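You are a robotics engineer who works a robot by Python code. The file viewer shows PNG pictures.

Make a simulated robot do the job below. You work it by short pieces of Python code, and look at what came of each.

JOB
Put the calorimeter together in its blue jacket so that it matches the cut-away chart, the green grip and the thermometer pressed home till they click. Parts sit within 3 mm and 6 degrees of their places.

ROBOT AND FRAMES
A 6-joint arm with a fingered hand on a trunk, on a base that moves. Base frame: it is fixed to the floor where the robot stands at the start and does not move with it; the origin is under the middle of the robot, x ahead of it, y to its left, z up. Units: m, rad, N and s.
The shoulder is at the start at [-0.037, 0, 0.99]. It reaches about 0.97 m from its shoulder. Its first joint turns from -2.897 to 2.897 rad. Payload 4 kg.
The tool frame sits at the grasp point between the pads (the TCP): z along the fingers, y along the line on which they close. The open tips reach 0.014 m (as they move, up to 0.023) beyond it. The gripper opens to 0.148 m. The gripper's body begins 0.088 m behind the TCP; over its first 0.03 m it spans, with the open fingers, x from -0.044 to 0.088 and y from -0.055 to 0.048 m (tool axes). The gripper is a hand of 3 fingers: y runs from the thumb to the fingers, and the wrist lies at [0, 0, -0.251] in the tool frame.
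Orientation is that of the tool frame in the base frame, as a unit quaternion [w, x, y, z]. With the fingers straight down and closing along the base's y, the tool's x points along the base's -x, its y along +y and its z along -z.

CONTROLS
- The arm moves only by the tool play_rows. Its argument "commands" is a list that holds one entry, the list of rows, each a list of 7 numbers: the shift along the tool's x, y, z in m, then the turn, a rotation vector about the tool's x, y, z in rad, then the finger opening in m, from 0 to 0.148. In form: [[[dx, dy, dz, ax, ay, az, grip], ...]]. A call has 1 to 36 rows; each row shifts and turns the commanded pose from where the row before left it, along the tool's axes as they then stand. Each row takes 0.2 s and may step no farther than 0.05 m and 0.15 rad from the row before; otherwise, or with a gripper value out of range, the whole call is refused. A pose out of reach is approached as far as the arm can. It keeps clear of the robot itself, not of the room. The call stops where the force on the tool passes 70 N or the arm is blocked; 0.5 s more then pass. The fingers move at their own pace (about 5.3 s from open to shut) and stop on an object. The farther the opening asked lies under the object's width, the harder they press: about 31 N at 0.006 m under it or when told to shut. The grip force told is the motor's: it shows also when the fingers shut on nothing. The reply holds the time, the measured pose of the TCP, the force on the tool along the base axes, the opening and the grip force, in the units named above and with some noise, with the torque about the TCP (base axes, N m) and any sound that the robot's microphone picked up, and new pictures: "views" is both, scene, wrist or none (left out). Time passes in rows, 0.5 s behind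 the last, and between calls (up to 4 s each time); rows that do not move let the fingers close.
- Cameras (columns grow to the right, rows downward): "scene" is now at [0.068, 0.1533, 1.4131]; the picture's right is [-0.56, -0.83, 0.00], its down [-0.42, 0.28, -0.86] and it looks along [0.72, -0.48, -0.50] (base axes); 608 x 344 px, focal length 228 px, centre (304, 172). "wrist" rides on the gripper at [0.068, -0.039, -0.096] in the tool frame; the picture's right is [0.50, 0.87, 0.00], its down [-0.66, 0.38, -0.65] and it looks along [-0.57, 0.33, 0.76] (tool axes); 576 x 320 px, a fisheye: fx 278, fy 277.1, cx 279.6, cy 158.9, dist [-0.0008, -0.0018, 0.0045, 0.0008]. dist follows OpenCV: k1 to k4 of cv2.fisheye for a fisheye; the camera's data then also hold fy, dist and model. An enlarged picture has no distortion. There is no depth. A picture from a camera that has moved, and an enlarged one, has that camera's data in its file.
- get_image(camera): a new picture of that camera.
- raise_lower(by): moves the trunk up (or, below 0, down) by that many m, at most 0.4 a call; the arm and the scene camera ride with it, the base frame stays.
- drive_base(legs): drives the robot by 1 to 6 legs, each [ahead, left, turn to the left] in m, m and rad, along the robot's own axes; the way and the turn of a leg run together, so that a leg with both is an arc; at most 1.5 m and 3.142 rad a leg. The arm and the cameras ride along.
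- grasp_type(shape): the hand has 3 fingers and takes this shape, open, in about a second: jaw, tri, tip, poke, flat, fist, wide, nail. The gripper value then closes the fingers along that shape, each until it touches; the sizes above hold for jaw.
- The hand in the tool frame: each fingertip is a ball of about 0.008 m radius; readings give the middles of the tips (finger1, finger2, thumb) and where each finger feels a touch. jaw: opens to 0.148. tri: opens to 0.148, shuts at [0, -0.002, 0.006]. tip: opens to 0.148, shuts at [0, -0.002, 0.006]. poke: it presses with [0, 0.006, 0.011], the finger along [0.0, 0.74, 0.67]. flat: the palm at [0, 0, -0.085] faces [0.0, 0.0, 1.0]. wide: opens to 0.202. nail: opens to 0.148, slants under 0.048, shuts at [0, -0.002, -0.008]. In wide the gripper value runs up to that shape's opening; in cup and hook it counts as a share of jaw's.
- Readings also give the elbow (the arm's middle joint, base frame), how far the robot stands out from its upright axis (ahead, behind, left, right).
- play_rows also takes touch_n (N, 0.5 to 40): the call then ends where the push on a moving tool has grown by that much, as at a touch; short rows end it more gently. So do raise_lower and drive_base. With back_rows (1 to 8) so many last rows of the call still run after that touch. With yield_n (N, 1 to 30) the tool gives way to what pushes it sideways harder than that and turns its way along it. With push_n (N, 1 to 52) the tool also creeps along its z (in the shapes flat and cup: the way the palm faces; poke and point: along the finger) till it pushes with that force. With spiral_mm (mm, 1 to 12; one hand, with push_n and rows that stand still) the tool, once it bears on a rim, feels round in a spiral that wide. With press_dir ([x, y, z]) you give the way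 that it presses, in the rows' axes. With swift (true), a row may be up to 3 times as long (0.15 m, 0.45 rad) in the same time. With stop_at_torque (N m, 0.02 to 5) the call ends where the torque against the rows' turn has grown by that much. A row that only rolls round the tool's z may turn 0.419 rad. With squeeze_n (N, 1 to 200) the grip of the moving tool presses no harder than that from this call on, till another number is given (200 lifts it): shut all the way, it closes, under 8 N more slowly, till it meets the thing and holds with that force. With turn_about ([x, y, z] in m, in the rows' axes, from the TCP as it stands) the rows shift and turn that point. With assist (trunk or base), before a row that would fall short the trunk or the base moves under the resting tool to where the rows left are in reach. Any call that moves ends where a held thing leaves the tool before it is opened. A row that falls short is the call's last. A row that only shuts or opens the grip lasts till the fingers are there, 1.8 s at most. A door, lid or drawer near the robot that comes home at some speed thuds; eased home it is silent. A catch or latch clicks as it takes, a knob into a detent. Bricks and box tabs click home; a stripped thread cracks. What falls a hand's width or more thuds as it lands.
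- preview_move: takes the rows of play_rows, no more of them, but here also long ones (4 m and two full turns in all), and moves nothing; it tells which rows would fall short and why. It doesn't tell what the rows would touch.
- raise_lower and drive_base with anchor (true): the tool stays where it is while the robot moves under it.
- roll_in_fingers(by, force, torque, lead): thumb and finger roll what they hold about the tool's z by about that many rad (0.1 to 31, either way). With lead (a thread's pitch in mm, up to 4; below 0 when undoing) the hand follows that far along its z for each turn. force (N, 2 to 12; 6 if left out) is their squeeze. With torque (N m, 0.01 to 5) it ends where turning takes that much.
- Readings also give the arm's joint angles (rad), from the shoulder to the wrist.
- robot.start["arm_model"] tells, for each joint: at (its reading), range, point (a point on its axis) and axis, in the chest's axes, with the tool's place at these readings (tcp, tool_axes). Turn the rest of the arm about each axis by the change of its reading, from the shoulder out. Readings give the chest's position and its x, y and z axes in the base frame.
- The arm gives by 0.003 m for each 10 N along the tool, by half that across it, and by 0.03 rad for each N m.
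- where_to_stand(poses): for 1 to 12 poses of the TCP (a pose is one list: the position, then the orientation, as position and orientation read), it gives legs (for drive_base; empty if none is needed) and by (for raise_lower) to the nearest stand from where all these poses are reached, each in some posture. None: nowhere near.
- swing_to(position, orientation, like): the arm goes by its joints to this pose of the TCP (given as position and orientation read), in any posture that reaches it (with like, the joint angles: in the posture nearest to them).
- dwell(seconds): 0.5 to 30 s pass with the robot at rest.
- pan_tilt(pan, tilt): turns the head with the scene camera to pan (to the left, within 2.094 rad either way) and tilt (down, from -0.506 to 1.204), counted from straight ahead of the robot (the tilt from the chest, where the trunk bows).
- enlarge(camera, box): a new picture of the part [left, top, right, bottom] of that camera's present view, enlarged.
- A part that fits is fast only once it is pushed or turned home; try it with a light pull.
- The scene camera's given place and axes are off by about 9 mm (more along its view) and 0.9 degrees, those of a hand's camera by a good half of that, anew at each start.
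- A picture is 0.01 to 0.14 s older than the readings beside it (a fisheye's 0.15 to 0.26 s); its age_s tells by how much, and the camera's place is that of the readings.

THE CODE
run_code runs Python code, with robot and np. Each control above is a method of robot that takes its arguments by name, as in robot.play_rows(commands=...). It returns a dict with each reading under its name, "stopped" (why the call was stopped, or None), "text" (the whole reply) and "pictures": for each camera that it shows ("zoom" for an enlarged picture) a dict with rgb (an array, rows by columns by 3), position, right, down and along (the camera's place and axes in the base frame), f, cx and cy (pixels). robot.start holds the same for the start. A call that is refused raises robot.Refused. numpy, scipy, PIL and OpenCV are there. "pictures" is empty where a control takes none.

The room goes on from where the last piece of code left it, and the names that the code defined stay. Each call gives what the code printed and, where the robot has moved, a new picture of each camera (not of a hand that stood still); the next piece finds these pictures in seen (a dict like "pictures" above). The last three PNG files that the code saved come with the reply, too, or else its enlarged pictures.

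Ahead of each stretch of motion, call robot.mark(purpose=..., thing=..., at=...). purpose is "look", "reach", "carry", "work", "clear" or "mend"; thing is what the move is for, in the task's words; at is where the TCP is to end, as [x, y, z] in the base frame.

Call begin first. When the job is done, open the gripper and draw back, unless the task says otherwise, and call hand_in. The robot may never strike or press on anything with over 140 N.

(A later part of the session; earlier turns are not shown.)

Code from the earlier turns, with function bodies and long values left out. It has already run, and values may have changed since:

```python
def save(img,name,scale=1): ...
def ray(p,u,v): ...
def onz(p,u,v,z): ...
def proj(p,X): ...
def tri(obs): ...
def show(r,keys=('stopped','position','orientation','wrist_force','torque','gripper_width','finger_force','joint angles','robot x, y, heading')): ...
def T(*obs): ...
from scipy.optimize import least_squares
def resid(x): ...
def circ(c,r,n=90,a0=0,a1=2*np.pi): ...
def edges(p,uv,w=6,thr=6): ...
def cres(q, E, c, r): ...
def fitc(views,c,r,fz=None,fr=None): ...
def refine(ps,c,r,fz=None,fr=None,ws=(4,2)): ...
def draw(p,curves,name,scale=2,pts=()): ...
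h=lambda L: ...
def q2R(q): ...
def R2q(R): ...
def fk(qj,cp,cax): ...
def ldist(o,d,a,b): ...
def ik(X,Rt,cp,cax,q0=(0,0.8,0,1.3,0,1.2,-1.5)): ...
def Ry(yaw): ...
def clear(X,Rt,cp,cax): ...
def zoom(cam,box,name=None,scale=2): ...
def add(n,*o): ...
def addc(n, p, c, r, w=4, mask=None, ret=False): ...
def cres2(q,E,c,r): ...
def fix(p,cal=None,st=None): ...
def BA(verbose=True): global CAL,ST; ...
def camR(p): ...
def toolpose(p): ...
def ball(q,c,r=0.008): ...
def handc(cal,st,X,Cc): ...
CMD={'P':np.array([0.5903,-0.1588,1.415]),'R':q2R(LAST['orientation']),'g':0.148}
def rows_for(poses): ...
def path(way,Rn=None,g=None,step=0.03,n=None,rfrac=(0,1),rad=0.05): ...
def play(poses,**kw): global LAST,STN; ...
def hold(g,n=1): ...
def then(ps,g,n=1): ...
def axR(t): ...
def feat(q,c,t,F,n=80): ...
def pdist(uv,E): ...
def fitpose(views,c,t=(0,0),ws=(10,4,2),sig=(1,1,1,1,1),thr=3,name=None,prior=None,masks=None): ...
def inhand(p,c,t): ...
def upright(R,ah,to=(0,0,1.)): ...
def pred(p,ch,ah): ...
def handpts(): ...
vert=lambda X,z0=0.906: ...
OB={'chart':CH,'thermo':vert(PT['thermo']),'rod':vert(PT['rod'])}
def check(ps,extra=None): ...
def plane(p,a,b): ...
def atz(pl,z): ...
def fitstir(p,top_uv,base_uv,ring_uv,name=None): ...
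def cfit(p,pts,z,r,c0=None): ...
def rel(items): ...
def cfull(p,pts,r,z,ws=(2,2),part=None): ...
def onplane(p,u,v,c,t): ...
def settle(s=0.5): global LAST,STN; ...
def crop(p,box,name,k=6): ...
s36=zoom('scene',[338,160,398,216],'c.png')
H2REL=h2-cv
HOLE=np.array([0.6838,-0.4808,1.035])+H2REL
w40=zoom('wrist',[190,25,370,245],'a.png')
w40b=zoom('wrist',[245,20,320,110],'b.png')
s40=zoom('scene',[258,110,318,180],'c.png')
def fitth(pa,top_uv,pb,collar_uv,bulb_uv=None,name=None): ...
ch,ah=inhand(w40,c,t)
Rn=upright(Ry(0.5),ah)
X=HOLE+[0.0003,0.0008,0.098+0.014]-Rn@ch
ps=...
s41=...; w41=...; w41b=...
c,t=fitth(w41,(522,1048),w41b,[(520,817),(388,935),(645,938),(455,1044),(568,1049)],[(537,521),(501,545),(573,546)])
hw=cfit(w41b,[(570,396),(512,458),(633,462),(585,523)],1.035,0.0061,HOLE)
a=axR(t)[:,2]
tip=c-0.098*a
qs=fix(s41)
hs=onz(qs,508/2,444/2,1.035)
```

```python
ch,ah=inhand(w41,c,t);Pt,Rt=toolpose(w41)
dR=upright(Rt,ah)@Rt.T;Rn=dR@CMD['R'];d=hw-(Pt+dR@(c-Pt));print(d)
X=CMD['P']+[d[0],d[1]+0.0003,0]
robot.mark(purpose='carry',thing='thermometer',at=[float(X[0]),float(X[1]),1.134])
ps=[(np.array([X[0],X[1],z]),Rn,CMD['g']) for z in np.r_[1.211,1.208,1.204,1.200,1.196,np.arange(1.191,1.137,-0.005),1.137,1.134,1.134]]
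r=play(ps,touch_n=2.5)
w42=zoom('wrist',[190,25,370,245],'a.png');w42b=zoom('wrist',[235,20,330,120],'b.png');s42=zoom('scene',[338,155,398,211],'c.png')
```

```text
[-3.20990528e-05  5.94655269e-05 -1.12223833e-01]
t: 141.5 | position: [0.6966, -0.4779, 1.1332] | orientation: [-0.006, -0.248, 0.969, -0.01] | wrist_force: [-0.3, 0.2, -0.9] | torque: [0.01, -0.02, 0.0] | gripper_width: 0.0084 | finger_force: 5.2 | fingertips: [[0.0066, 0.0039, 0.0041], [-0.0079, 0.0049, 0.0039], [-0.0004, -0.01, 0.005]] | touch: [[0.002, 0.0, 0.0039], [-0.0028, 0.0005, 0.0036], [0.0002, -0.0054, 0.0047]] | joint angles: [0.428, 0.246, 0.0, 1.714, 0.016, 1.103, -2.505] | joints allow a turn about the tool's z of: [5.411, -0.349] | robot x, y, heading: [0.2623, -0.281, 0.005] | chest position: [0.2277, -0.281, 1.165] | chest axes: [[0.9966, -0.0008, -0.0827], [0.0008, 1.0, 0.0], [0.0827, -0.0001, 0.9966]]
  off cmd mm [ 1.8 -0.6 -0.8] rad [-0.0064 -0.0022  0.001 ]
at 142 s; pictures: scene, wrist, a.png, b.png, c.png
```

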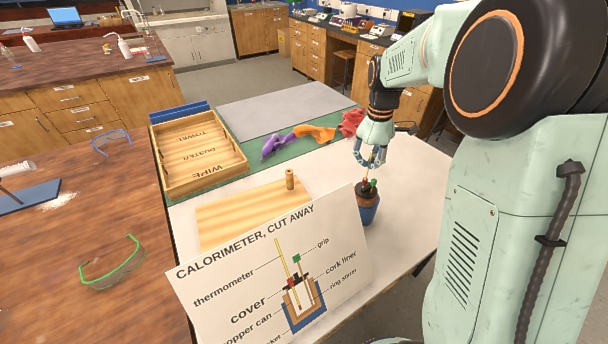

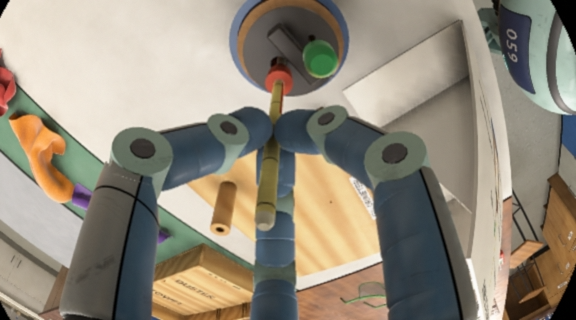

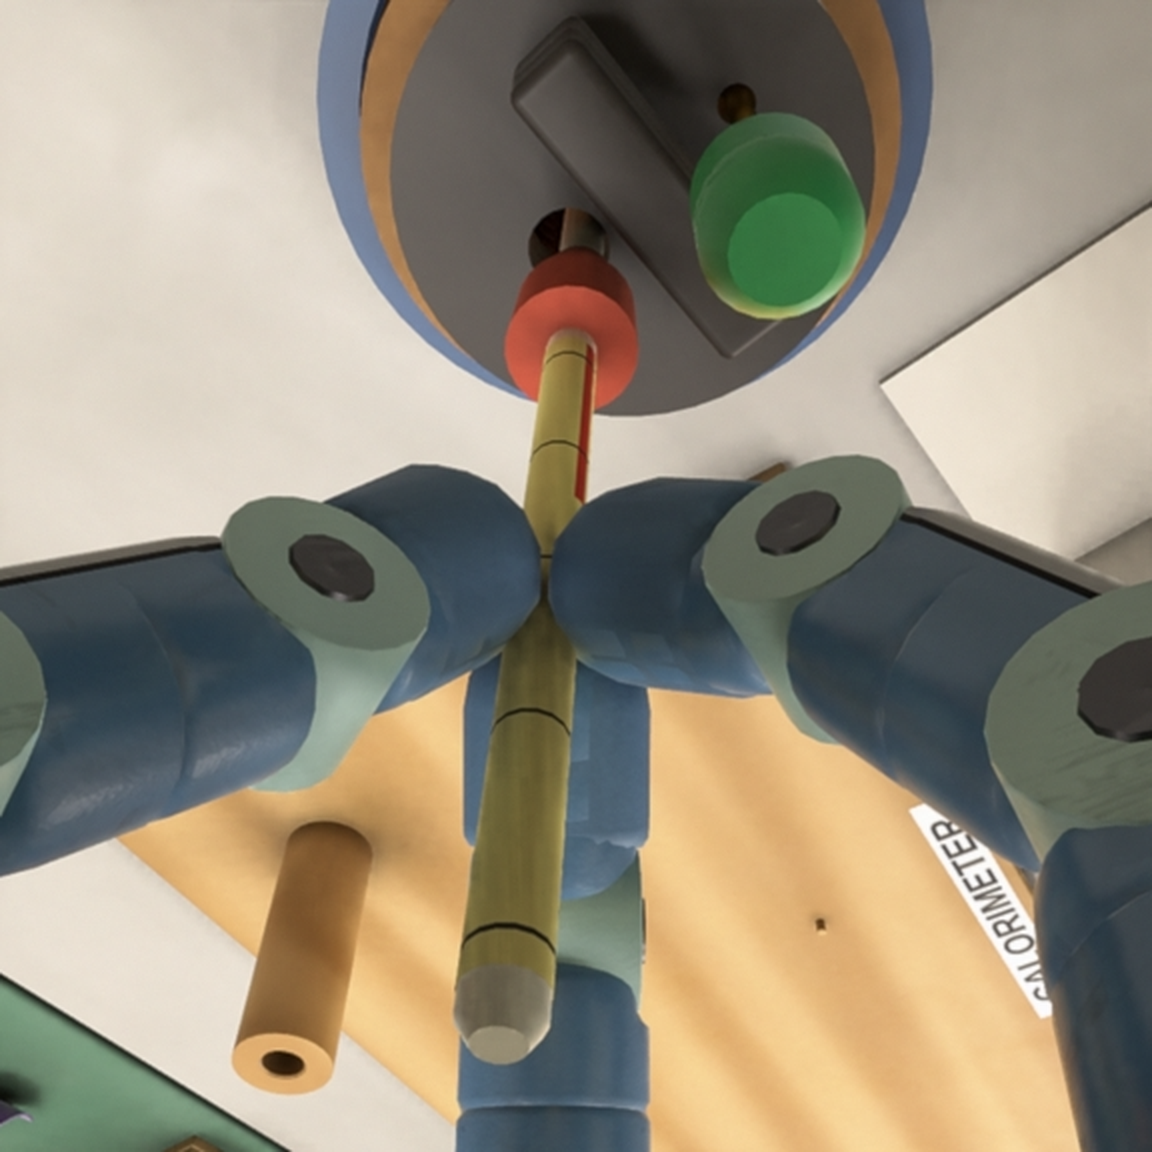

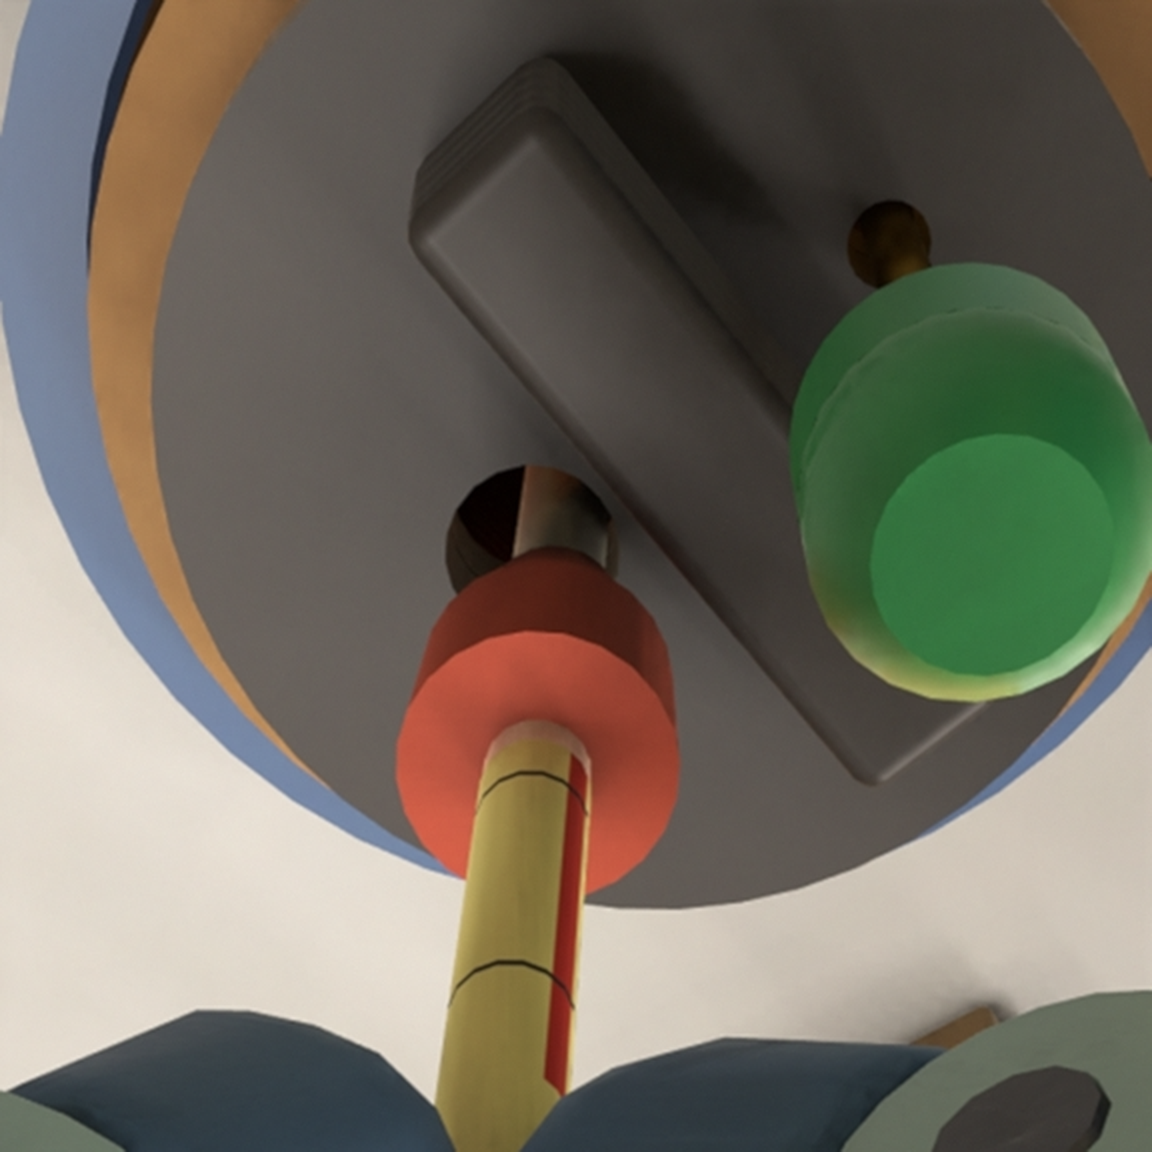

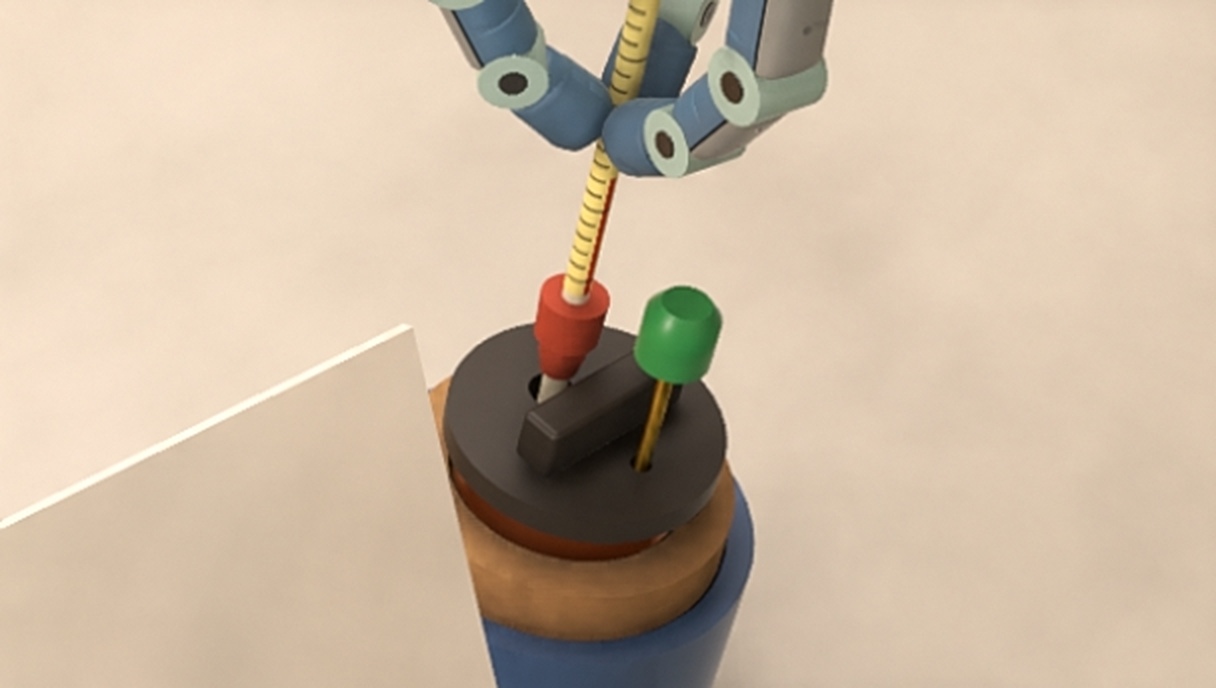

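```python
c,t=fitth(w42,(499,1044),w42b,[(535,631),(396,765),(680,770),(463,880),(590,891)])
hw=cfit(w42b,[(530,465),(445,548),(619,548),(470,490)],1.035,0.0061,HOLE)
a=axR(t)[:,2];print('hole-plug',((hw-(c-0.025*a))*1000).round(1),toolpose(w42)[0])
ims=[]
for i in range(2):
    settle(0.5)
    p=zoom('wrist',[235,20,330,120]);ims.append(p['rgb'][180:480,170:370])
w43b=p;w43=zoom('wrist',[190,25,370,245],'a.png')
save(np.hstack([w42b['rgb'][180:480,170:370]]+ims),'b.png',2)
```

```text
collar [ 0.6953 -0.4775  1.0696] lean [ 0.0183 -0.0247] res [-0.2 -0.2 -0.2  0.1  0.1  0.3 -1.2] rel tcp [-0.0002  0.0006 -0.0657]
[ 0.6958 -0.4784  1.035 ] 12.2 0.06
hole-plug [ 0.9 -1.6 -9.6] [ 0.6954872  -0.47808327  1.13529345]
rest 142.0 [0.6966, -0.4779, 1.1335] [-0.005, -0.247, 0.969, -0.009] [0.1, 0.08, -0.28] 0.0084 5.6 [[0.0021, 0.0004, 0.0044], [-0.0037, 0.0011, 0.0044], [0.0005, -0.0047, 0.0048]] None
rest 142.5 [0.6966, -0.4779, 1.1335] [-0.005, -0.247, 0.969, -0.009] [-0.03, -0.1, -0.13] 0.0084 5.1 [[0.0015, -0.0005, 0.0036], [-0.0031, 0.002, 0.0038], [-0.0006, -0.0056, 0.0056]] None
at 143 s; pictures: scene, wrist, a.png, b.png
```

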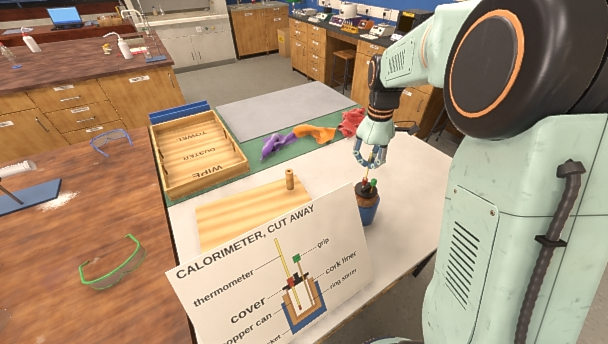

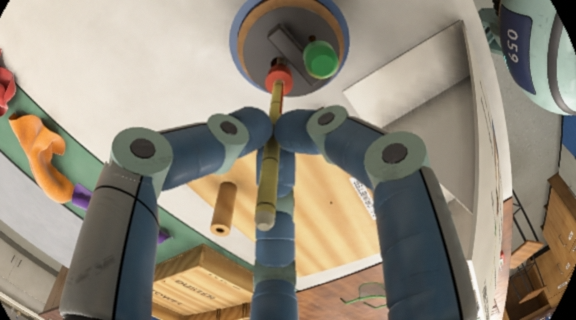

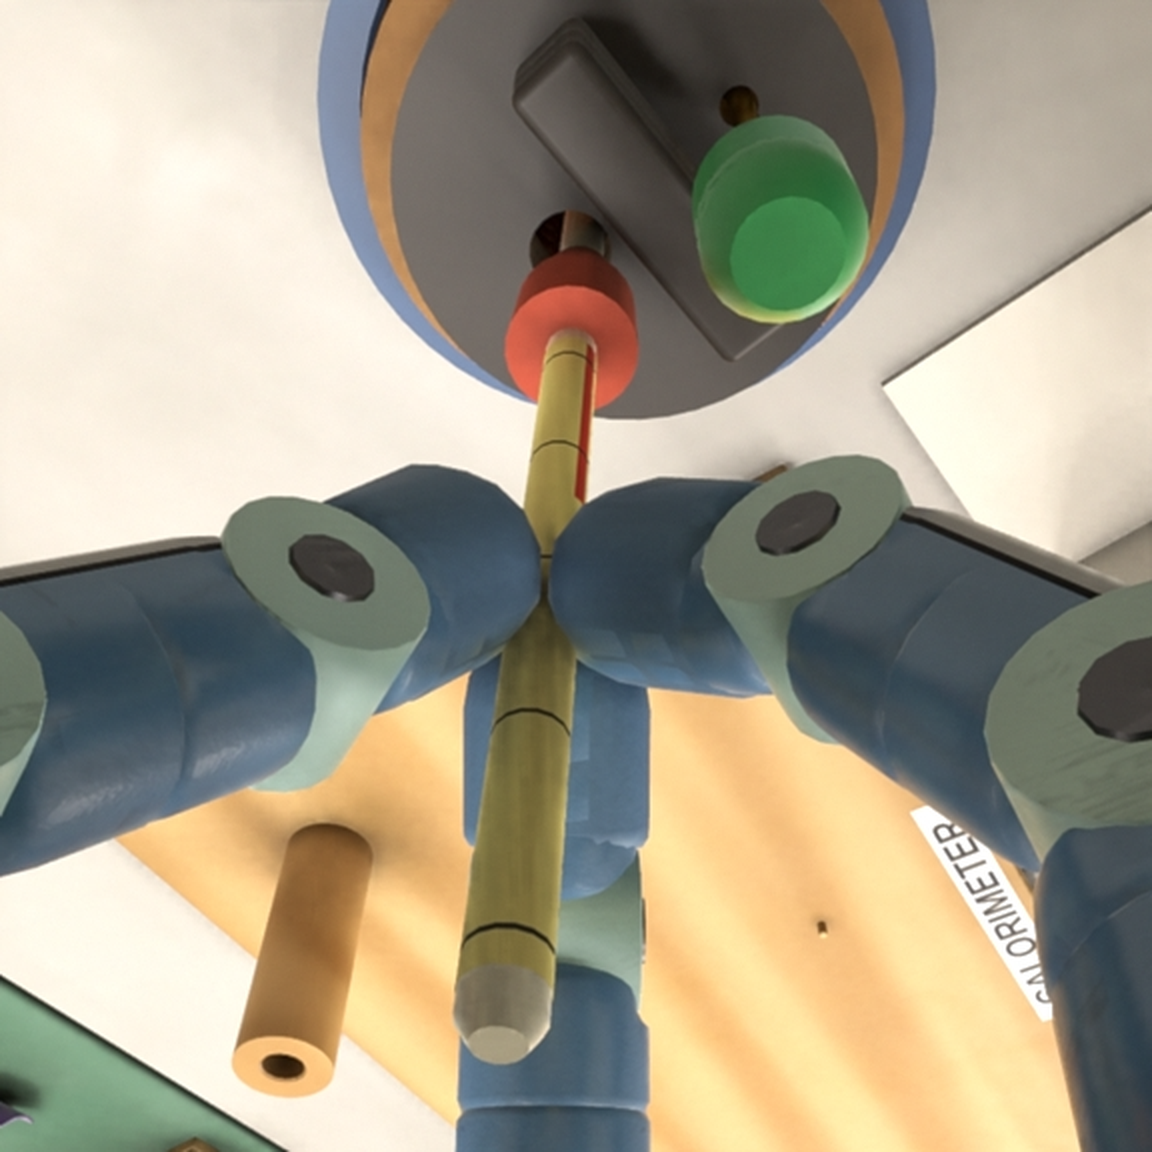

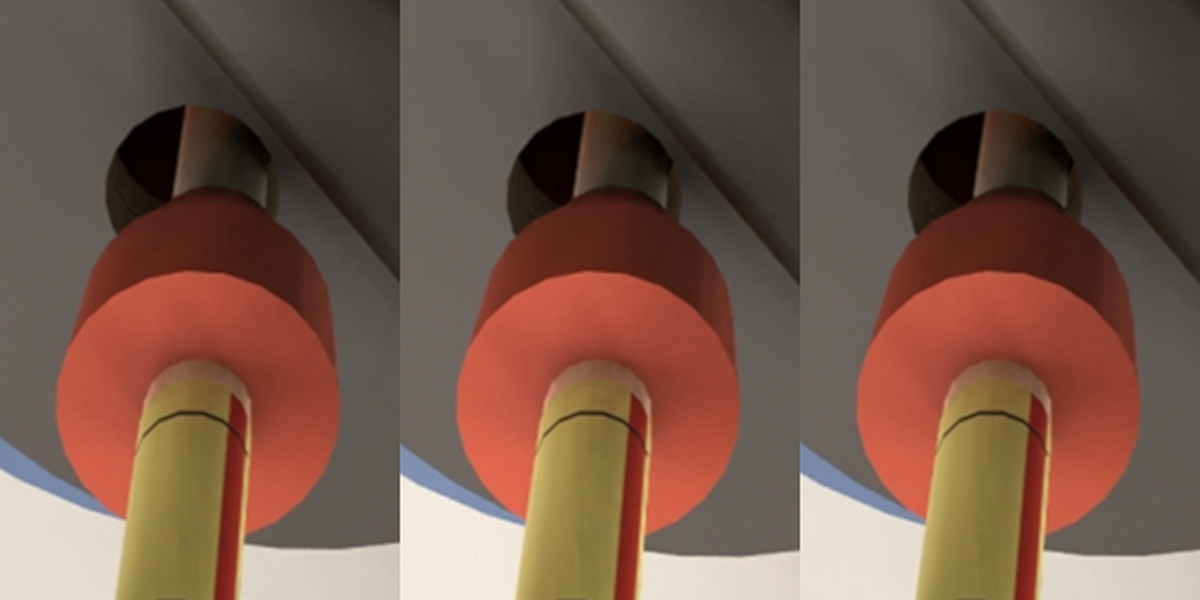

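```python
c,t=fitth(w43,(499,1044),w43b,[(535,631),(396,765),(680,770),(463,880),(590,891)])
hw=cfit(w43b,[(532,470),(447,553),(622,553),(472,495)],1.035,0.0061,HOLE)
ch,ah=inhand(w43,c,t);Pt,Rt=toolpose(w43)
dR=upright(Rt,ah)@Rt.T;Rn=dR@CMD['R'];d=hw-(Pt+dR@(c-Pt));print(d)
X=CMD['P']+[d[0],d[1],0]
robot.mark(purpose='work',thing='thermometer',at=[float(X[0]),float(X[1]),1.112])
ps=[(np.array([X[0],X[1],z]),Rn,CMD['g']) for z in (1.133,1.131,1.129,1.127,1.125,1.123,1.121,1.119,1.117,1.115,1.1135,1.112,1.1105)]
r=play(ps,touch_n=5)
w44=zoom('wrist',[190,25,370,245],'a.png');w44b=zoom('wrist',[235,20,330,120],'b.png');s44=zoom('scene',[338,155,398,211],'c.png')
```

```text
collar [ 0.6954 -0.4776  1.0699] lean [ 0.0178 -0.0244] res [-0.2 -0.1 -0.2  0.1  0.1  0.3 -1.2] rel tcp [-0.0001  0.0006 -0.0657]
[ 0.696  -0.4781  1.035 ] 12.3 0.09
[-0.00056473  0.00109528 -0.03494308]
t: 144.8 | position: [0.6946, -0.4765, 1.123] | orientation: [-0.001, -0.248, 0.969, -0.021] | wrist_force: [0.3, 0.0, 1.3] | torque: [0.0, -0.01, 0.04] | gripper_width: 0.0098 | finger_force: 5.2 | fingertips: [[0.0074, 0.0051, 0.0036], [-0.0079, 0.0049, 0.0039], [-0.0007, -0.0097, 0.005]] | touch: [[0.0014, 0.0008, 0.0035], [-0.0032, 0.0009, 0.0036], [-0.0004, -0.0042, 0.0032]] | joint angles: [0.417, 0.241, 0.0, 1.756, -0.003, 1.045, -2.485] | joints allow a turn about the tool's z of: [5.411, -0.524] | robot x, y, heading: [0.2623, -0.281, 0.005] | chest position: [0.2276, -0.2809, 1.165] | chest axes: [[0.9966, -0.0008, -0.0826], [0.0008, 1.0, -0.0001], [0.0826, 0.0, 0.9966]] | stopped in row 9: the force on the tool changed by as much as was asked; the commanded pose now lies on the row's line, as far along as the tool got
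  off cmd mm [ 0.4 -0.3 12.5] rad [-0.0008  0.0004  0.0012]
at 145 s; pictures: scene, wrist, a.png, b.png, c.png
```

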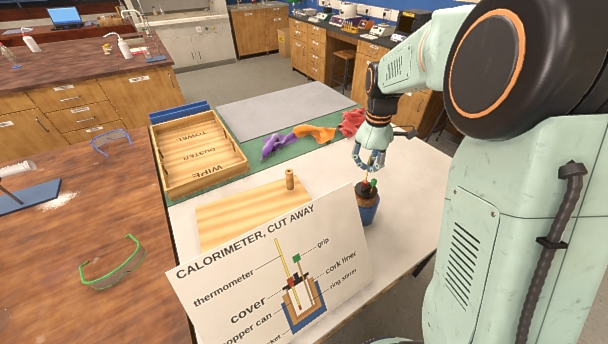

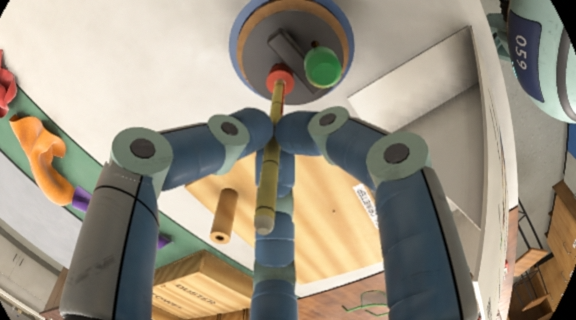

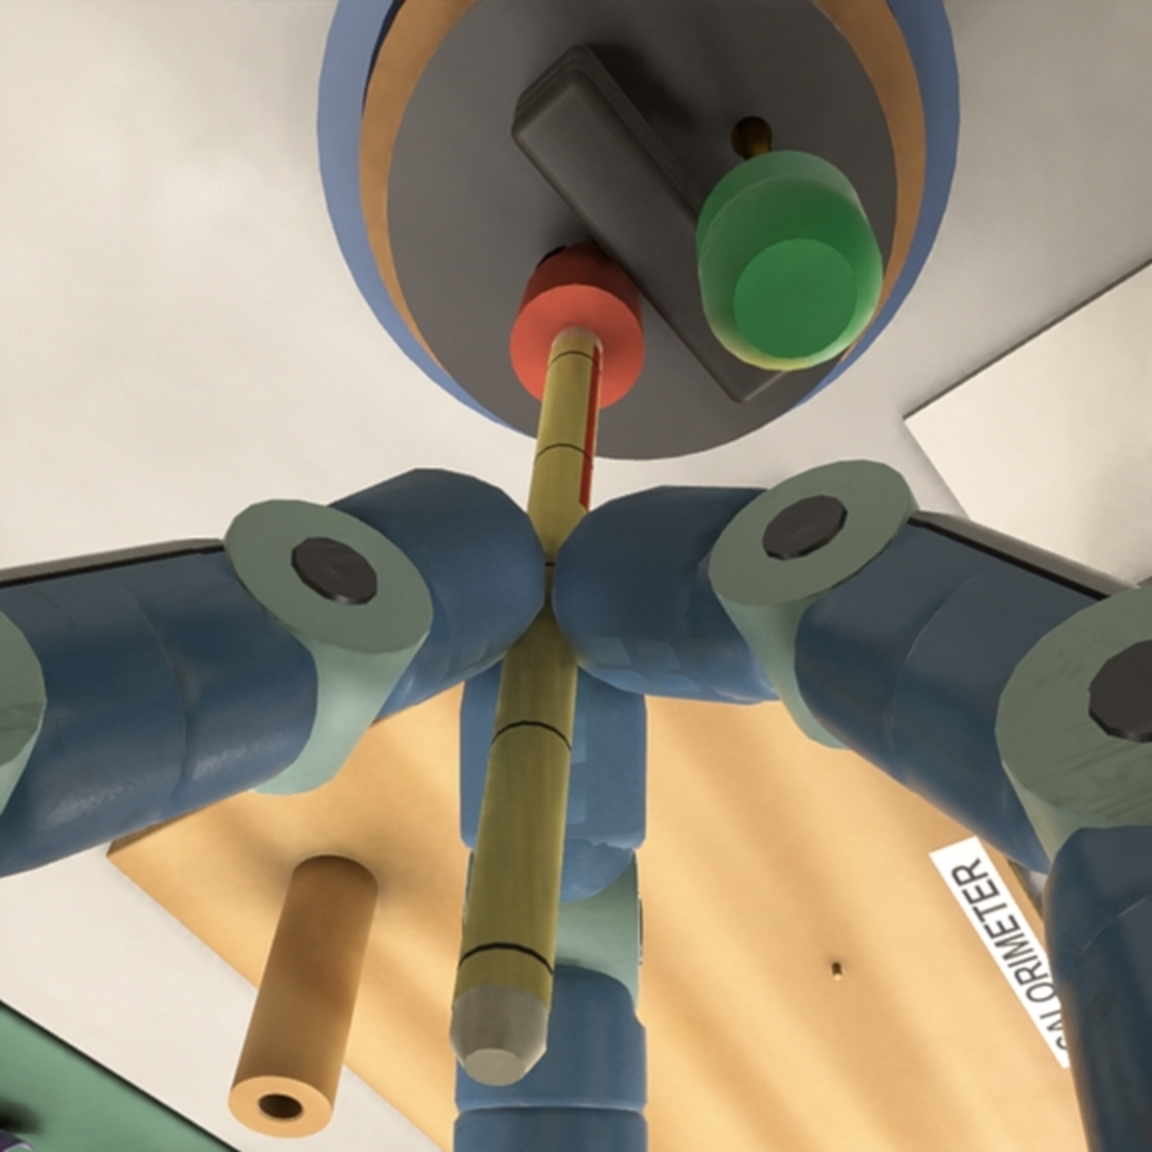

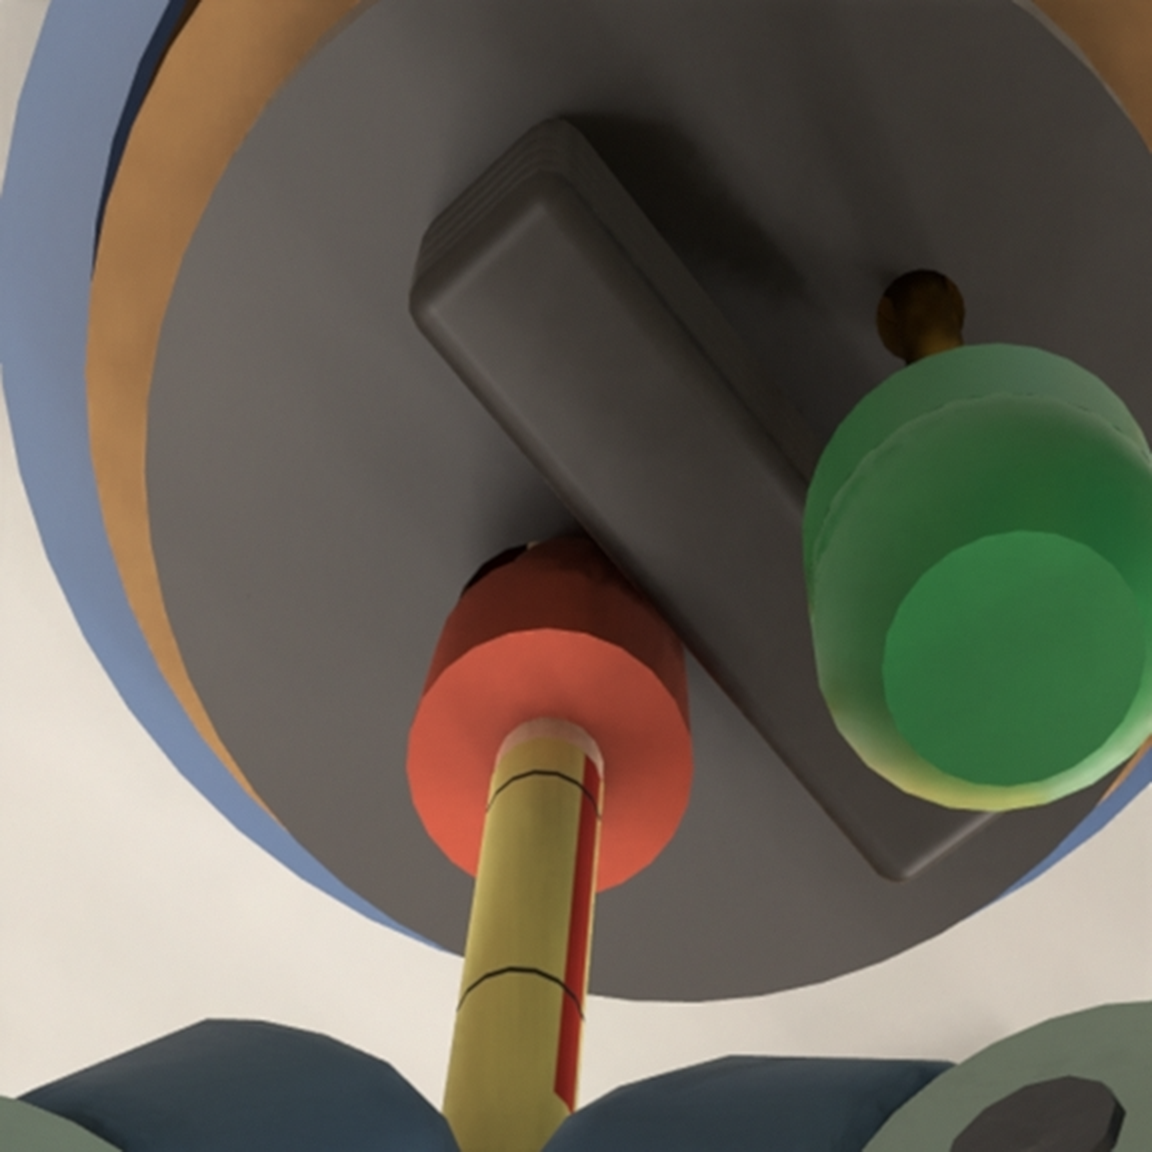

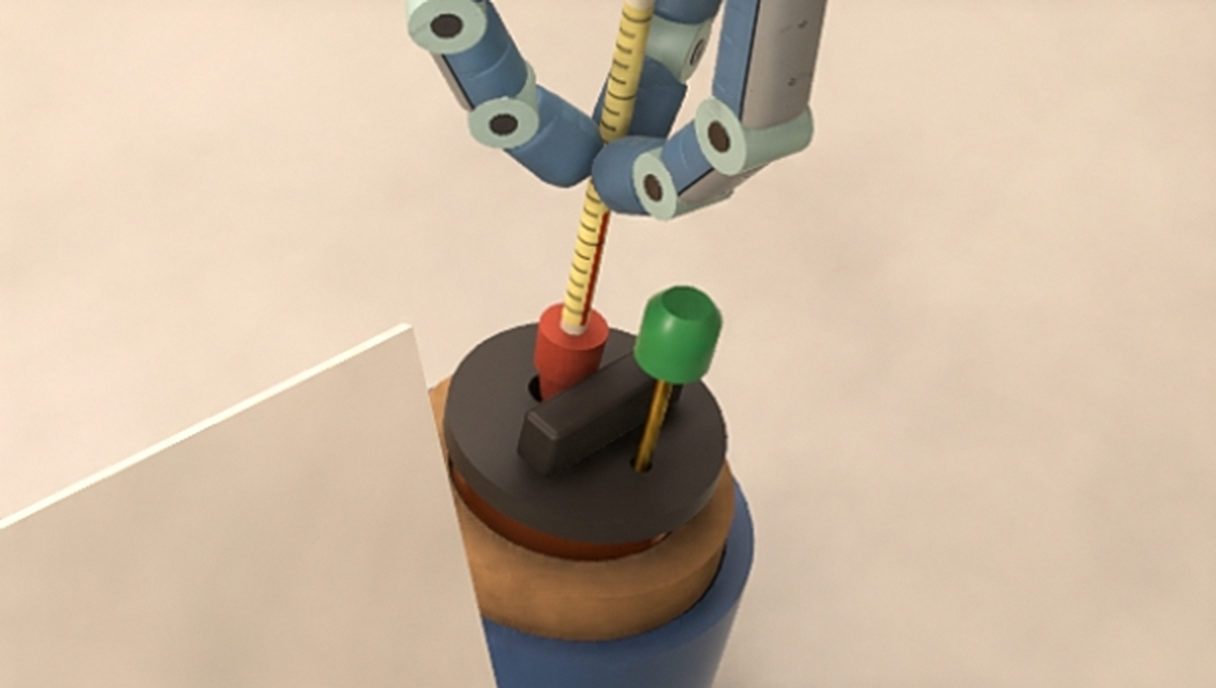

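```python
c,t=fitth(w44,(492,1067),w44b,[(548,628),(407,760),(693,765),(475,876),(600,891)],name='a.png')
cv=cfull(w44,[(387,200),(897,200),(640,459),(478,2),(815,2)],0.0351,1.035,part=(np.pi,2.2))
hw=cv+H2REL;a=axR(t)[:,2];print('hole',hw,'hole-plug',((hw-(c-0.025*a))*1000).round(1),toolpose(w44)[0])
print('rod hole',onz(fix(w44b),921/2,316/2,cv[2])-cv, onz(fix(w43b),893/2,249/2,1.035)-(np.array([0.696,-0.4781,1.035])-H2REL))
qs=fix(s44);cs_=cfull(s44,[(540,324),(447,400),(726,440),(600,523)],0.0351,1.035)
hs=cfit(s36,[(528,325),(545,311),(571,322),(540,338)],1.035,0.0061,HOLE)
d=rel([(w44b,c,hw),(s44,onz(qs,573/2,327/2,c[2]),hs)])
d=rel([(w43b,np.array([0.6954,-0.4776,1.0699]),np.array([0.696,-0.4781,1.035])),(s42,onz(fix(s42),575/2,297/2,1.0699),hs)])
draw(w44b,[circ(hw,0.0061),circ(c-0.025*a,0.005),circ(c,0.0085)],'a.png')
```

```text
collar [ 0.6936 -0.4793  1.0585] lean [0.0227 0.0048] res [-0.1 -0.1 -0.2  0.1  0.1  0.2 -0.8] rel tcp [-0.0004 -0.0011 -0.0644]
fit c [ 0.6832 -0.4811  1.034 ] lean [ 0. -0.] med 0.09 inl 52 / 54
hole [ 0.69514808 -0.47910912  1.03403249] hole-plug [2.1 0.4 0.6] [ 0.69400173 -0.47821304  1.12283575]
rod hole [-0.0187748  -0.00331686  0.        ] [-0.01875049 -0.00335398  0.        ]
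fit c [ 0.6845 -0.4827  1.0319] lean [-0. -0.] med 0.13 inl 36 / 36
[ 0.6953 -0.4788  1.035 ] 11.2 0.27
rel mm [-1.8 -0.3 23.9] miss [0.0004 0.0004]
rel mm [-0.8  0.6 34.2] miss [0.0004 0.0004]
at 145 s; pictures: a.png
```

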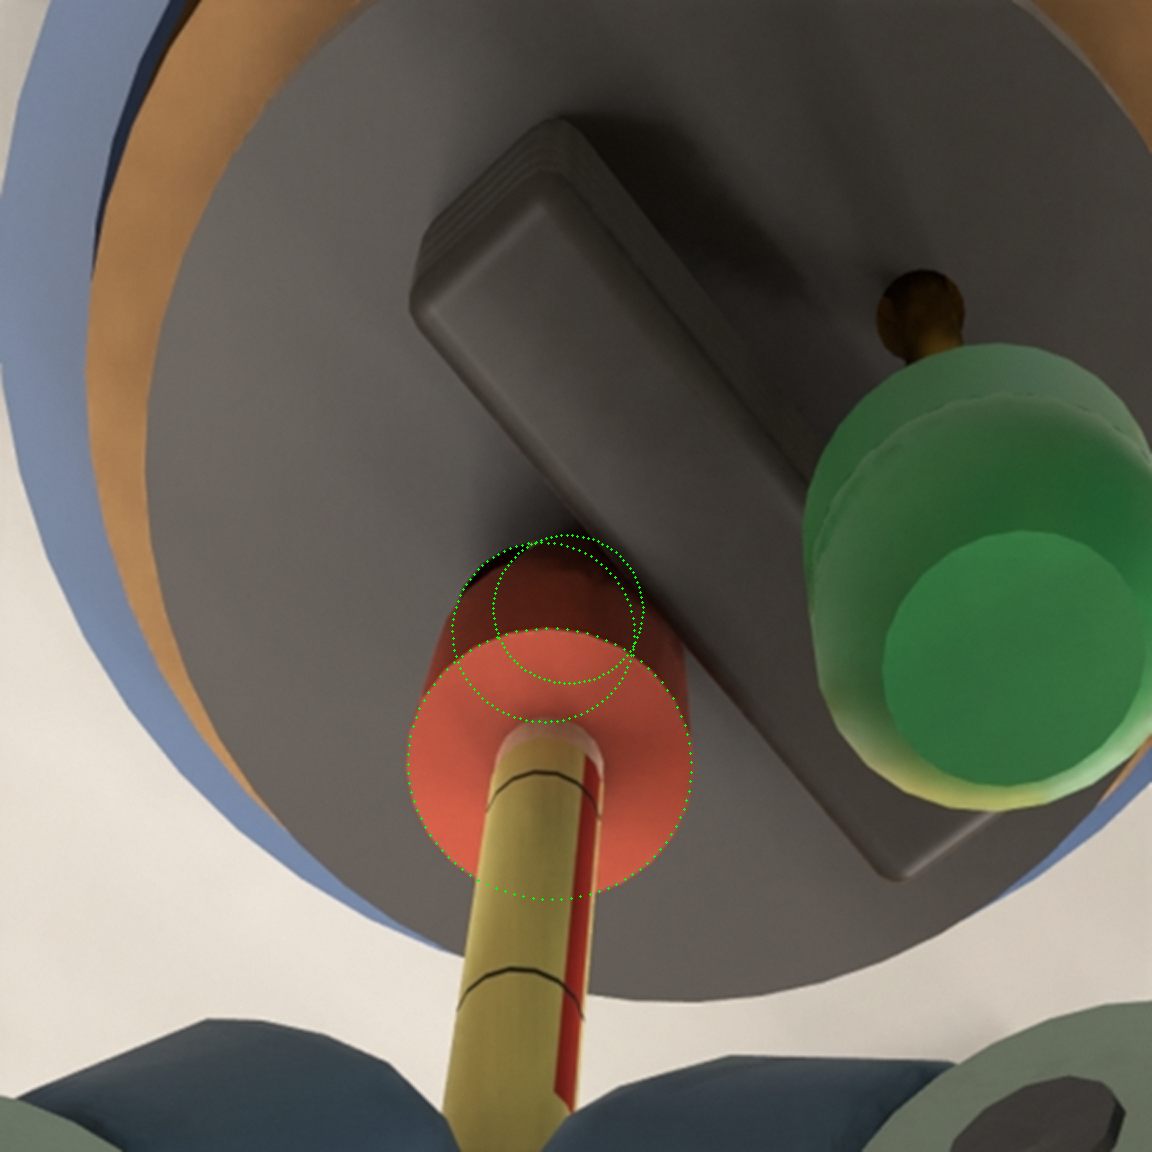

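```python
CMD['P']=np.array([X[0],X[1],1.1226])
X=CMD['P']+[0.0017,0.0002,0.0035]
robot.mark(purpose='mend',thing='thermometer',at=X.tolist())
ps=[(CMD['P']+[0.0002,0,0.002],CMD['R'],CMD['g']),(CMD['P']+[0.001,0.0001,0.0033],CMD['R'],CMD['g'])]+[(X,CMD['R'],CMD['g'])]*3
r=play(ps)
w45=zoom('wrist',[190,25,370,245],'a.png');w45b=zoom('wrist',[235,20,330,120],'b.png');s45=zoom('scene',[338,155,398,211],'c.png')
```

```text
t: 146.1 | position: [0.6952, -0.4759, 1.1244] | orientation: [-0.001, -0.249, 0.968, -0.021] | wrist_force: [-0.1, -0.4, -0.4] | mean force: [0.28, 0.29, -0.18] | torque: [0.0, 0.0, 0.02] | gripper_width: 0.0098 | finger_force: 5.6 | fingertips: [[0.0074, 0.0051, 0.0036], [-0.0074, 0.0056, 0.0039], [-0.0007, -0.0097, 0.005]] | touch: [[0.0022, 0.001, 0.0041], [-0.0026, 0.001, 0.0044], [0.0, -0.004, 0.0036]] | joint angles: [0.415, 0.241, 0.0, 1.749, -0.003, 1.054, -2.484] | joints allow a turn about the tool's z of: [5.411, -0.524] | robot x, y, heading: [0.2623, -0.281, 0.005] | chest position: [0.2277, -0.2809, 1.165] | chest axes: [[0.9966, -0.0008, -0.0827], [0.0008, 1.0, 0.0], [0.0827, -0.0001, 0.9966]]
  off cmd mm [-0.7  0.1 -1.7] rad [-0.0009  0.0005  0.0036]
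at 146 s; pictures: scene, wrist, a.png, b.png, c.png
```

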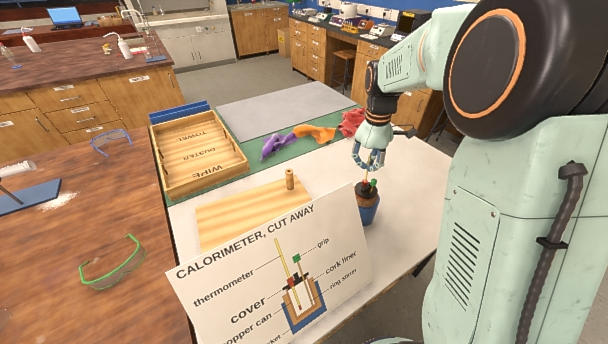

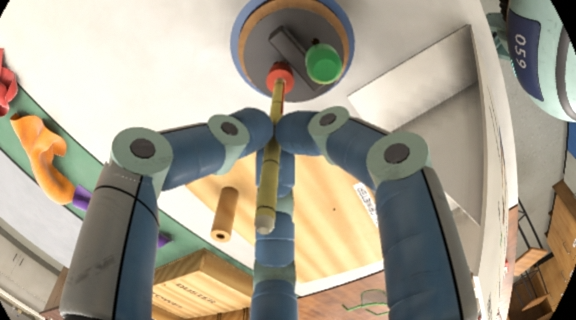

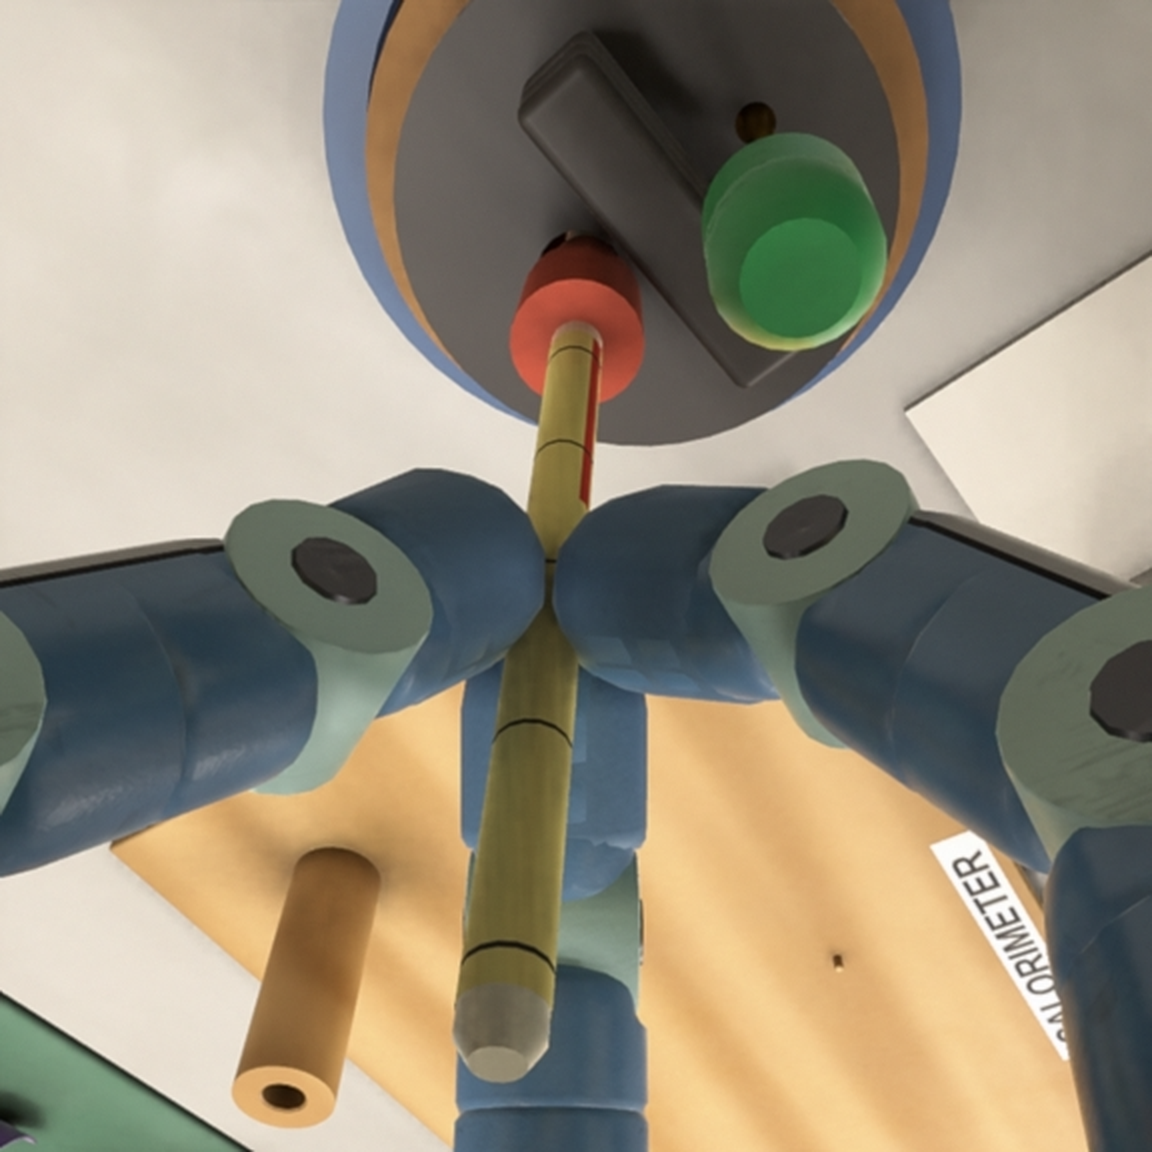

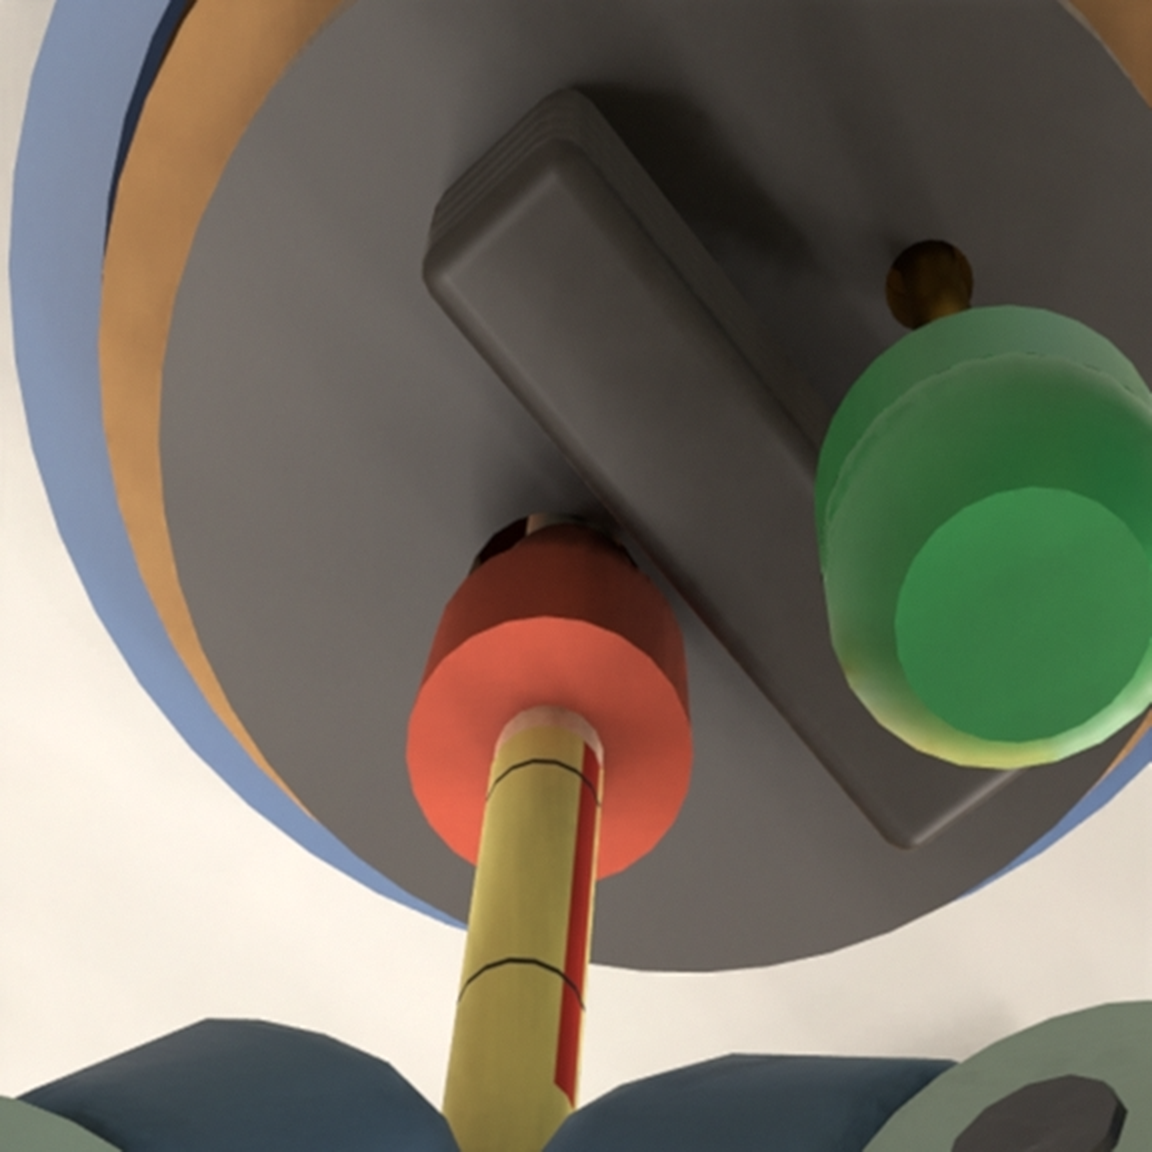

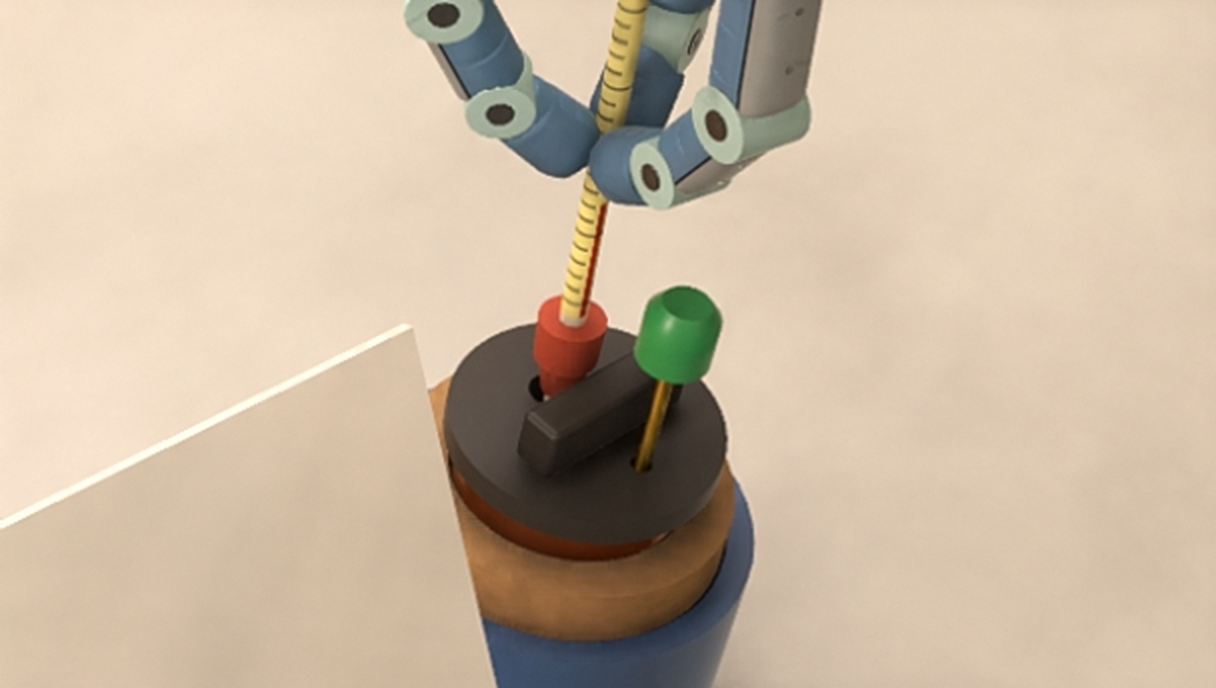

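```python
c,t=fitth(w45,(497,1064),w45b,[(548,616),(407,750),(693,752),(475,864),(600,878)])
cv=cfull(w45,[(394,190),(900,190),(645,445),(470,2),(828,2)],0.0351,1.035,part=(np.pi,2.2))
hw=cv+H2REL;a=axR(t)[:,2];print('hole',hw,'hole-plug',((hw-(c-0.025*a))*1000).round(1),toolpose(w45)[0])
d=rel([(w45b,c,hw),(s45,onz(fix(s45),572/2,320/2,c[2]),hs)])
draw(w45b,[circ(hw,0.0061),circ(c-0.025*a,0.005),circ(c,0.0085)],'a.png')
```

```text
collar [ 0.6953 -0.4789  1.0607] lean [0.0254 0.0144] res [-0.2 -0.2 -0.2  0.   0.1  0.3 -0.6] rel tcp [-0.0007 -0.0016 -0.0649]
fit c [ 0.684  -0.4808  1.0342] lean [ 0. -0.] med 0.06 inl 50 / 51
hole [ 0.69592329 -0.478818    1.03417394] hole-plug [ 1.3  0.4 -1.5] [ 0.6959351  -0.47726293  1.12557572]
rel mm [-0.9 -0.1 25.8] miss [0.0004 0.0004]
at 146 s; pictures: a.png
```

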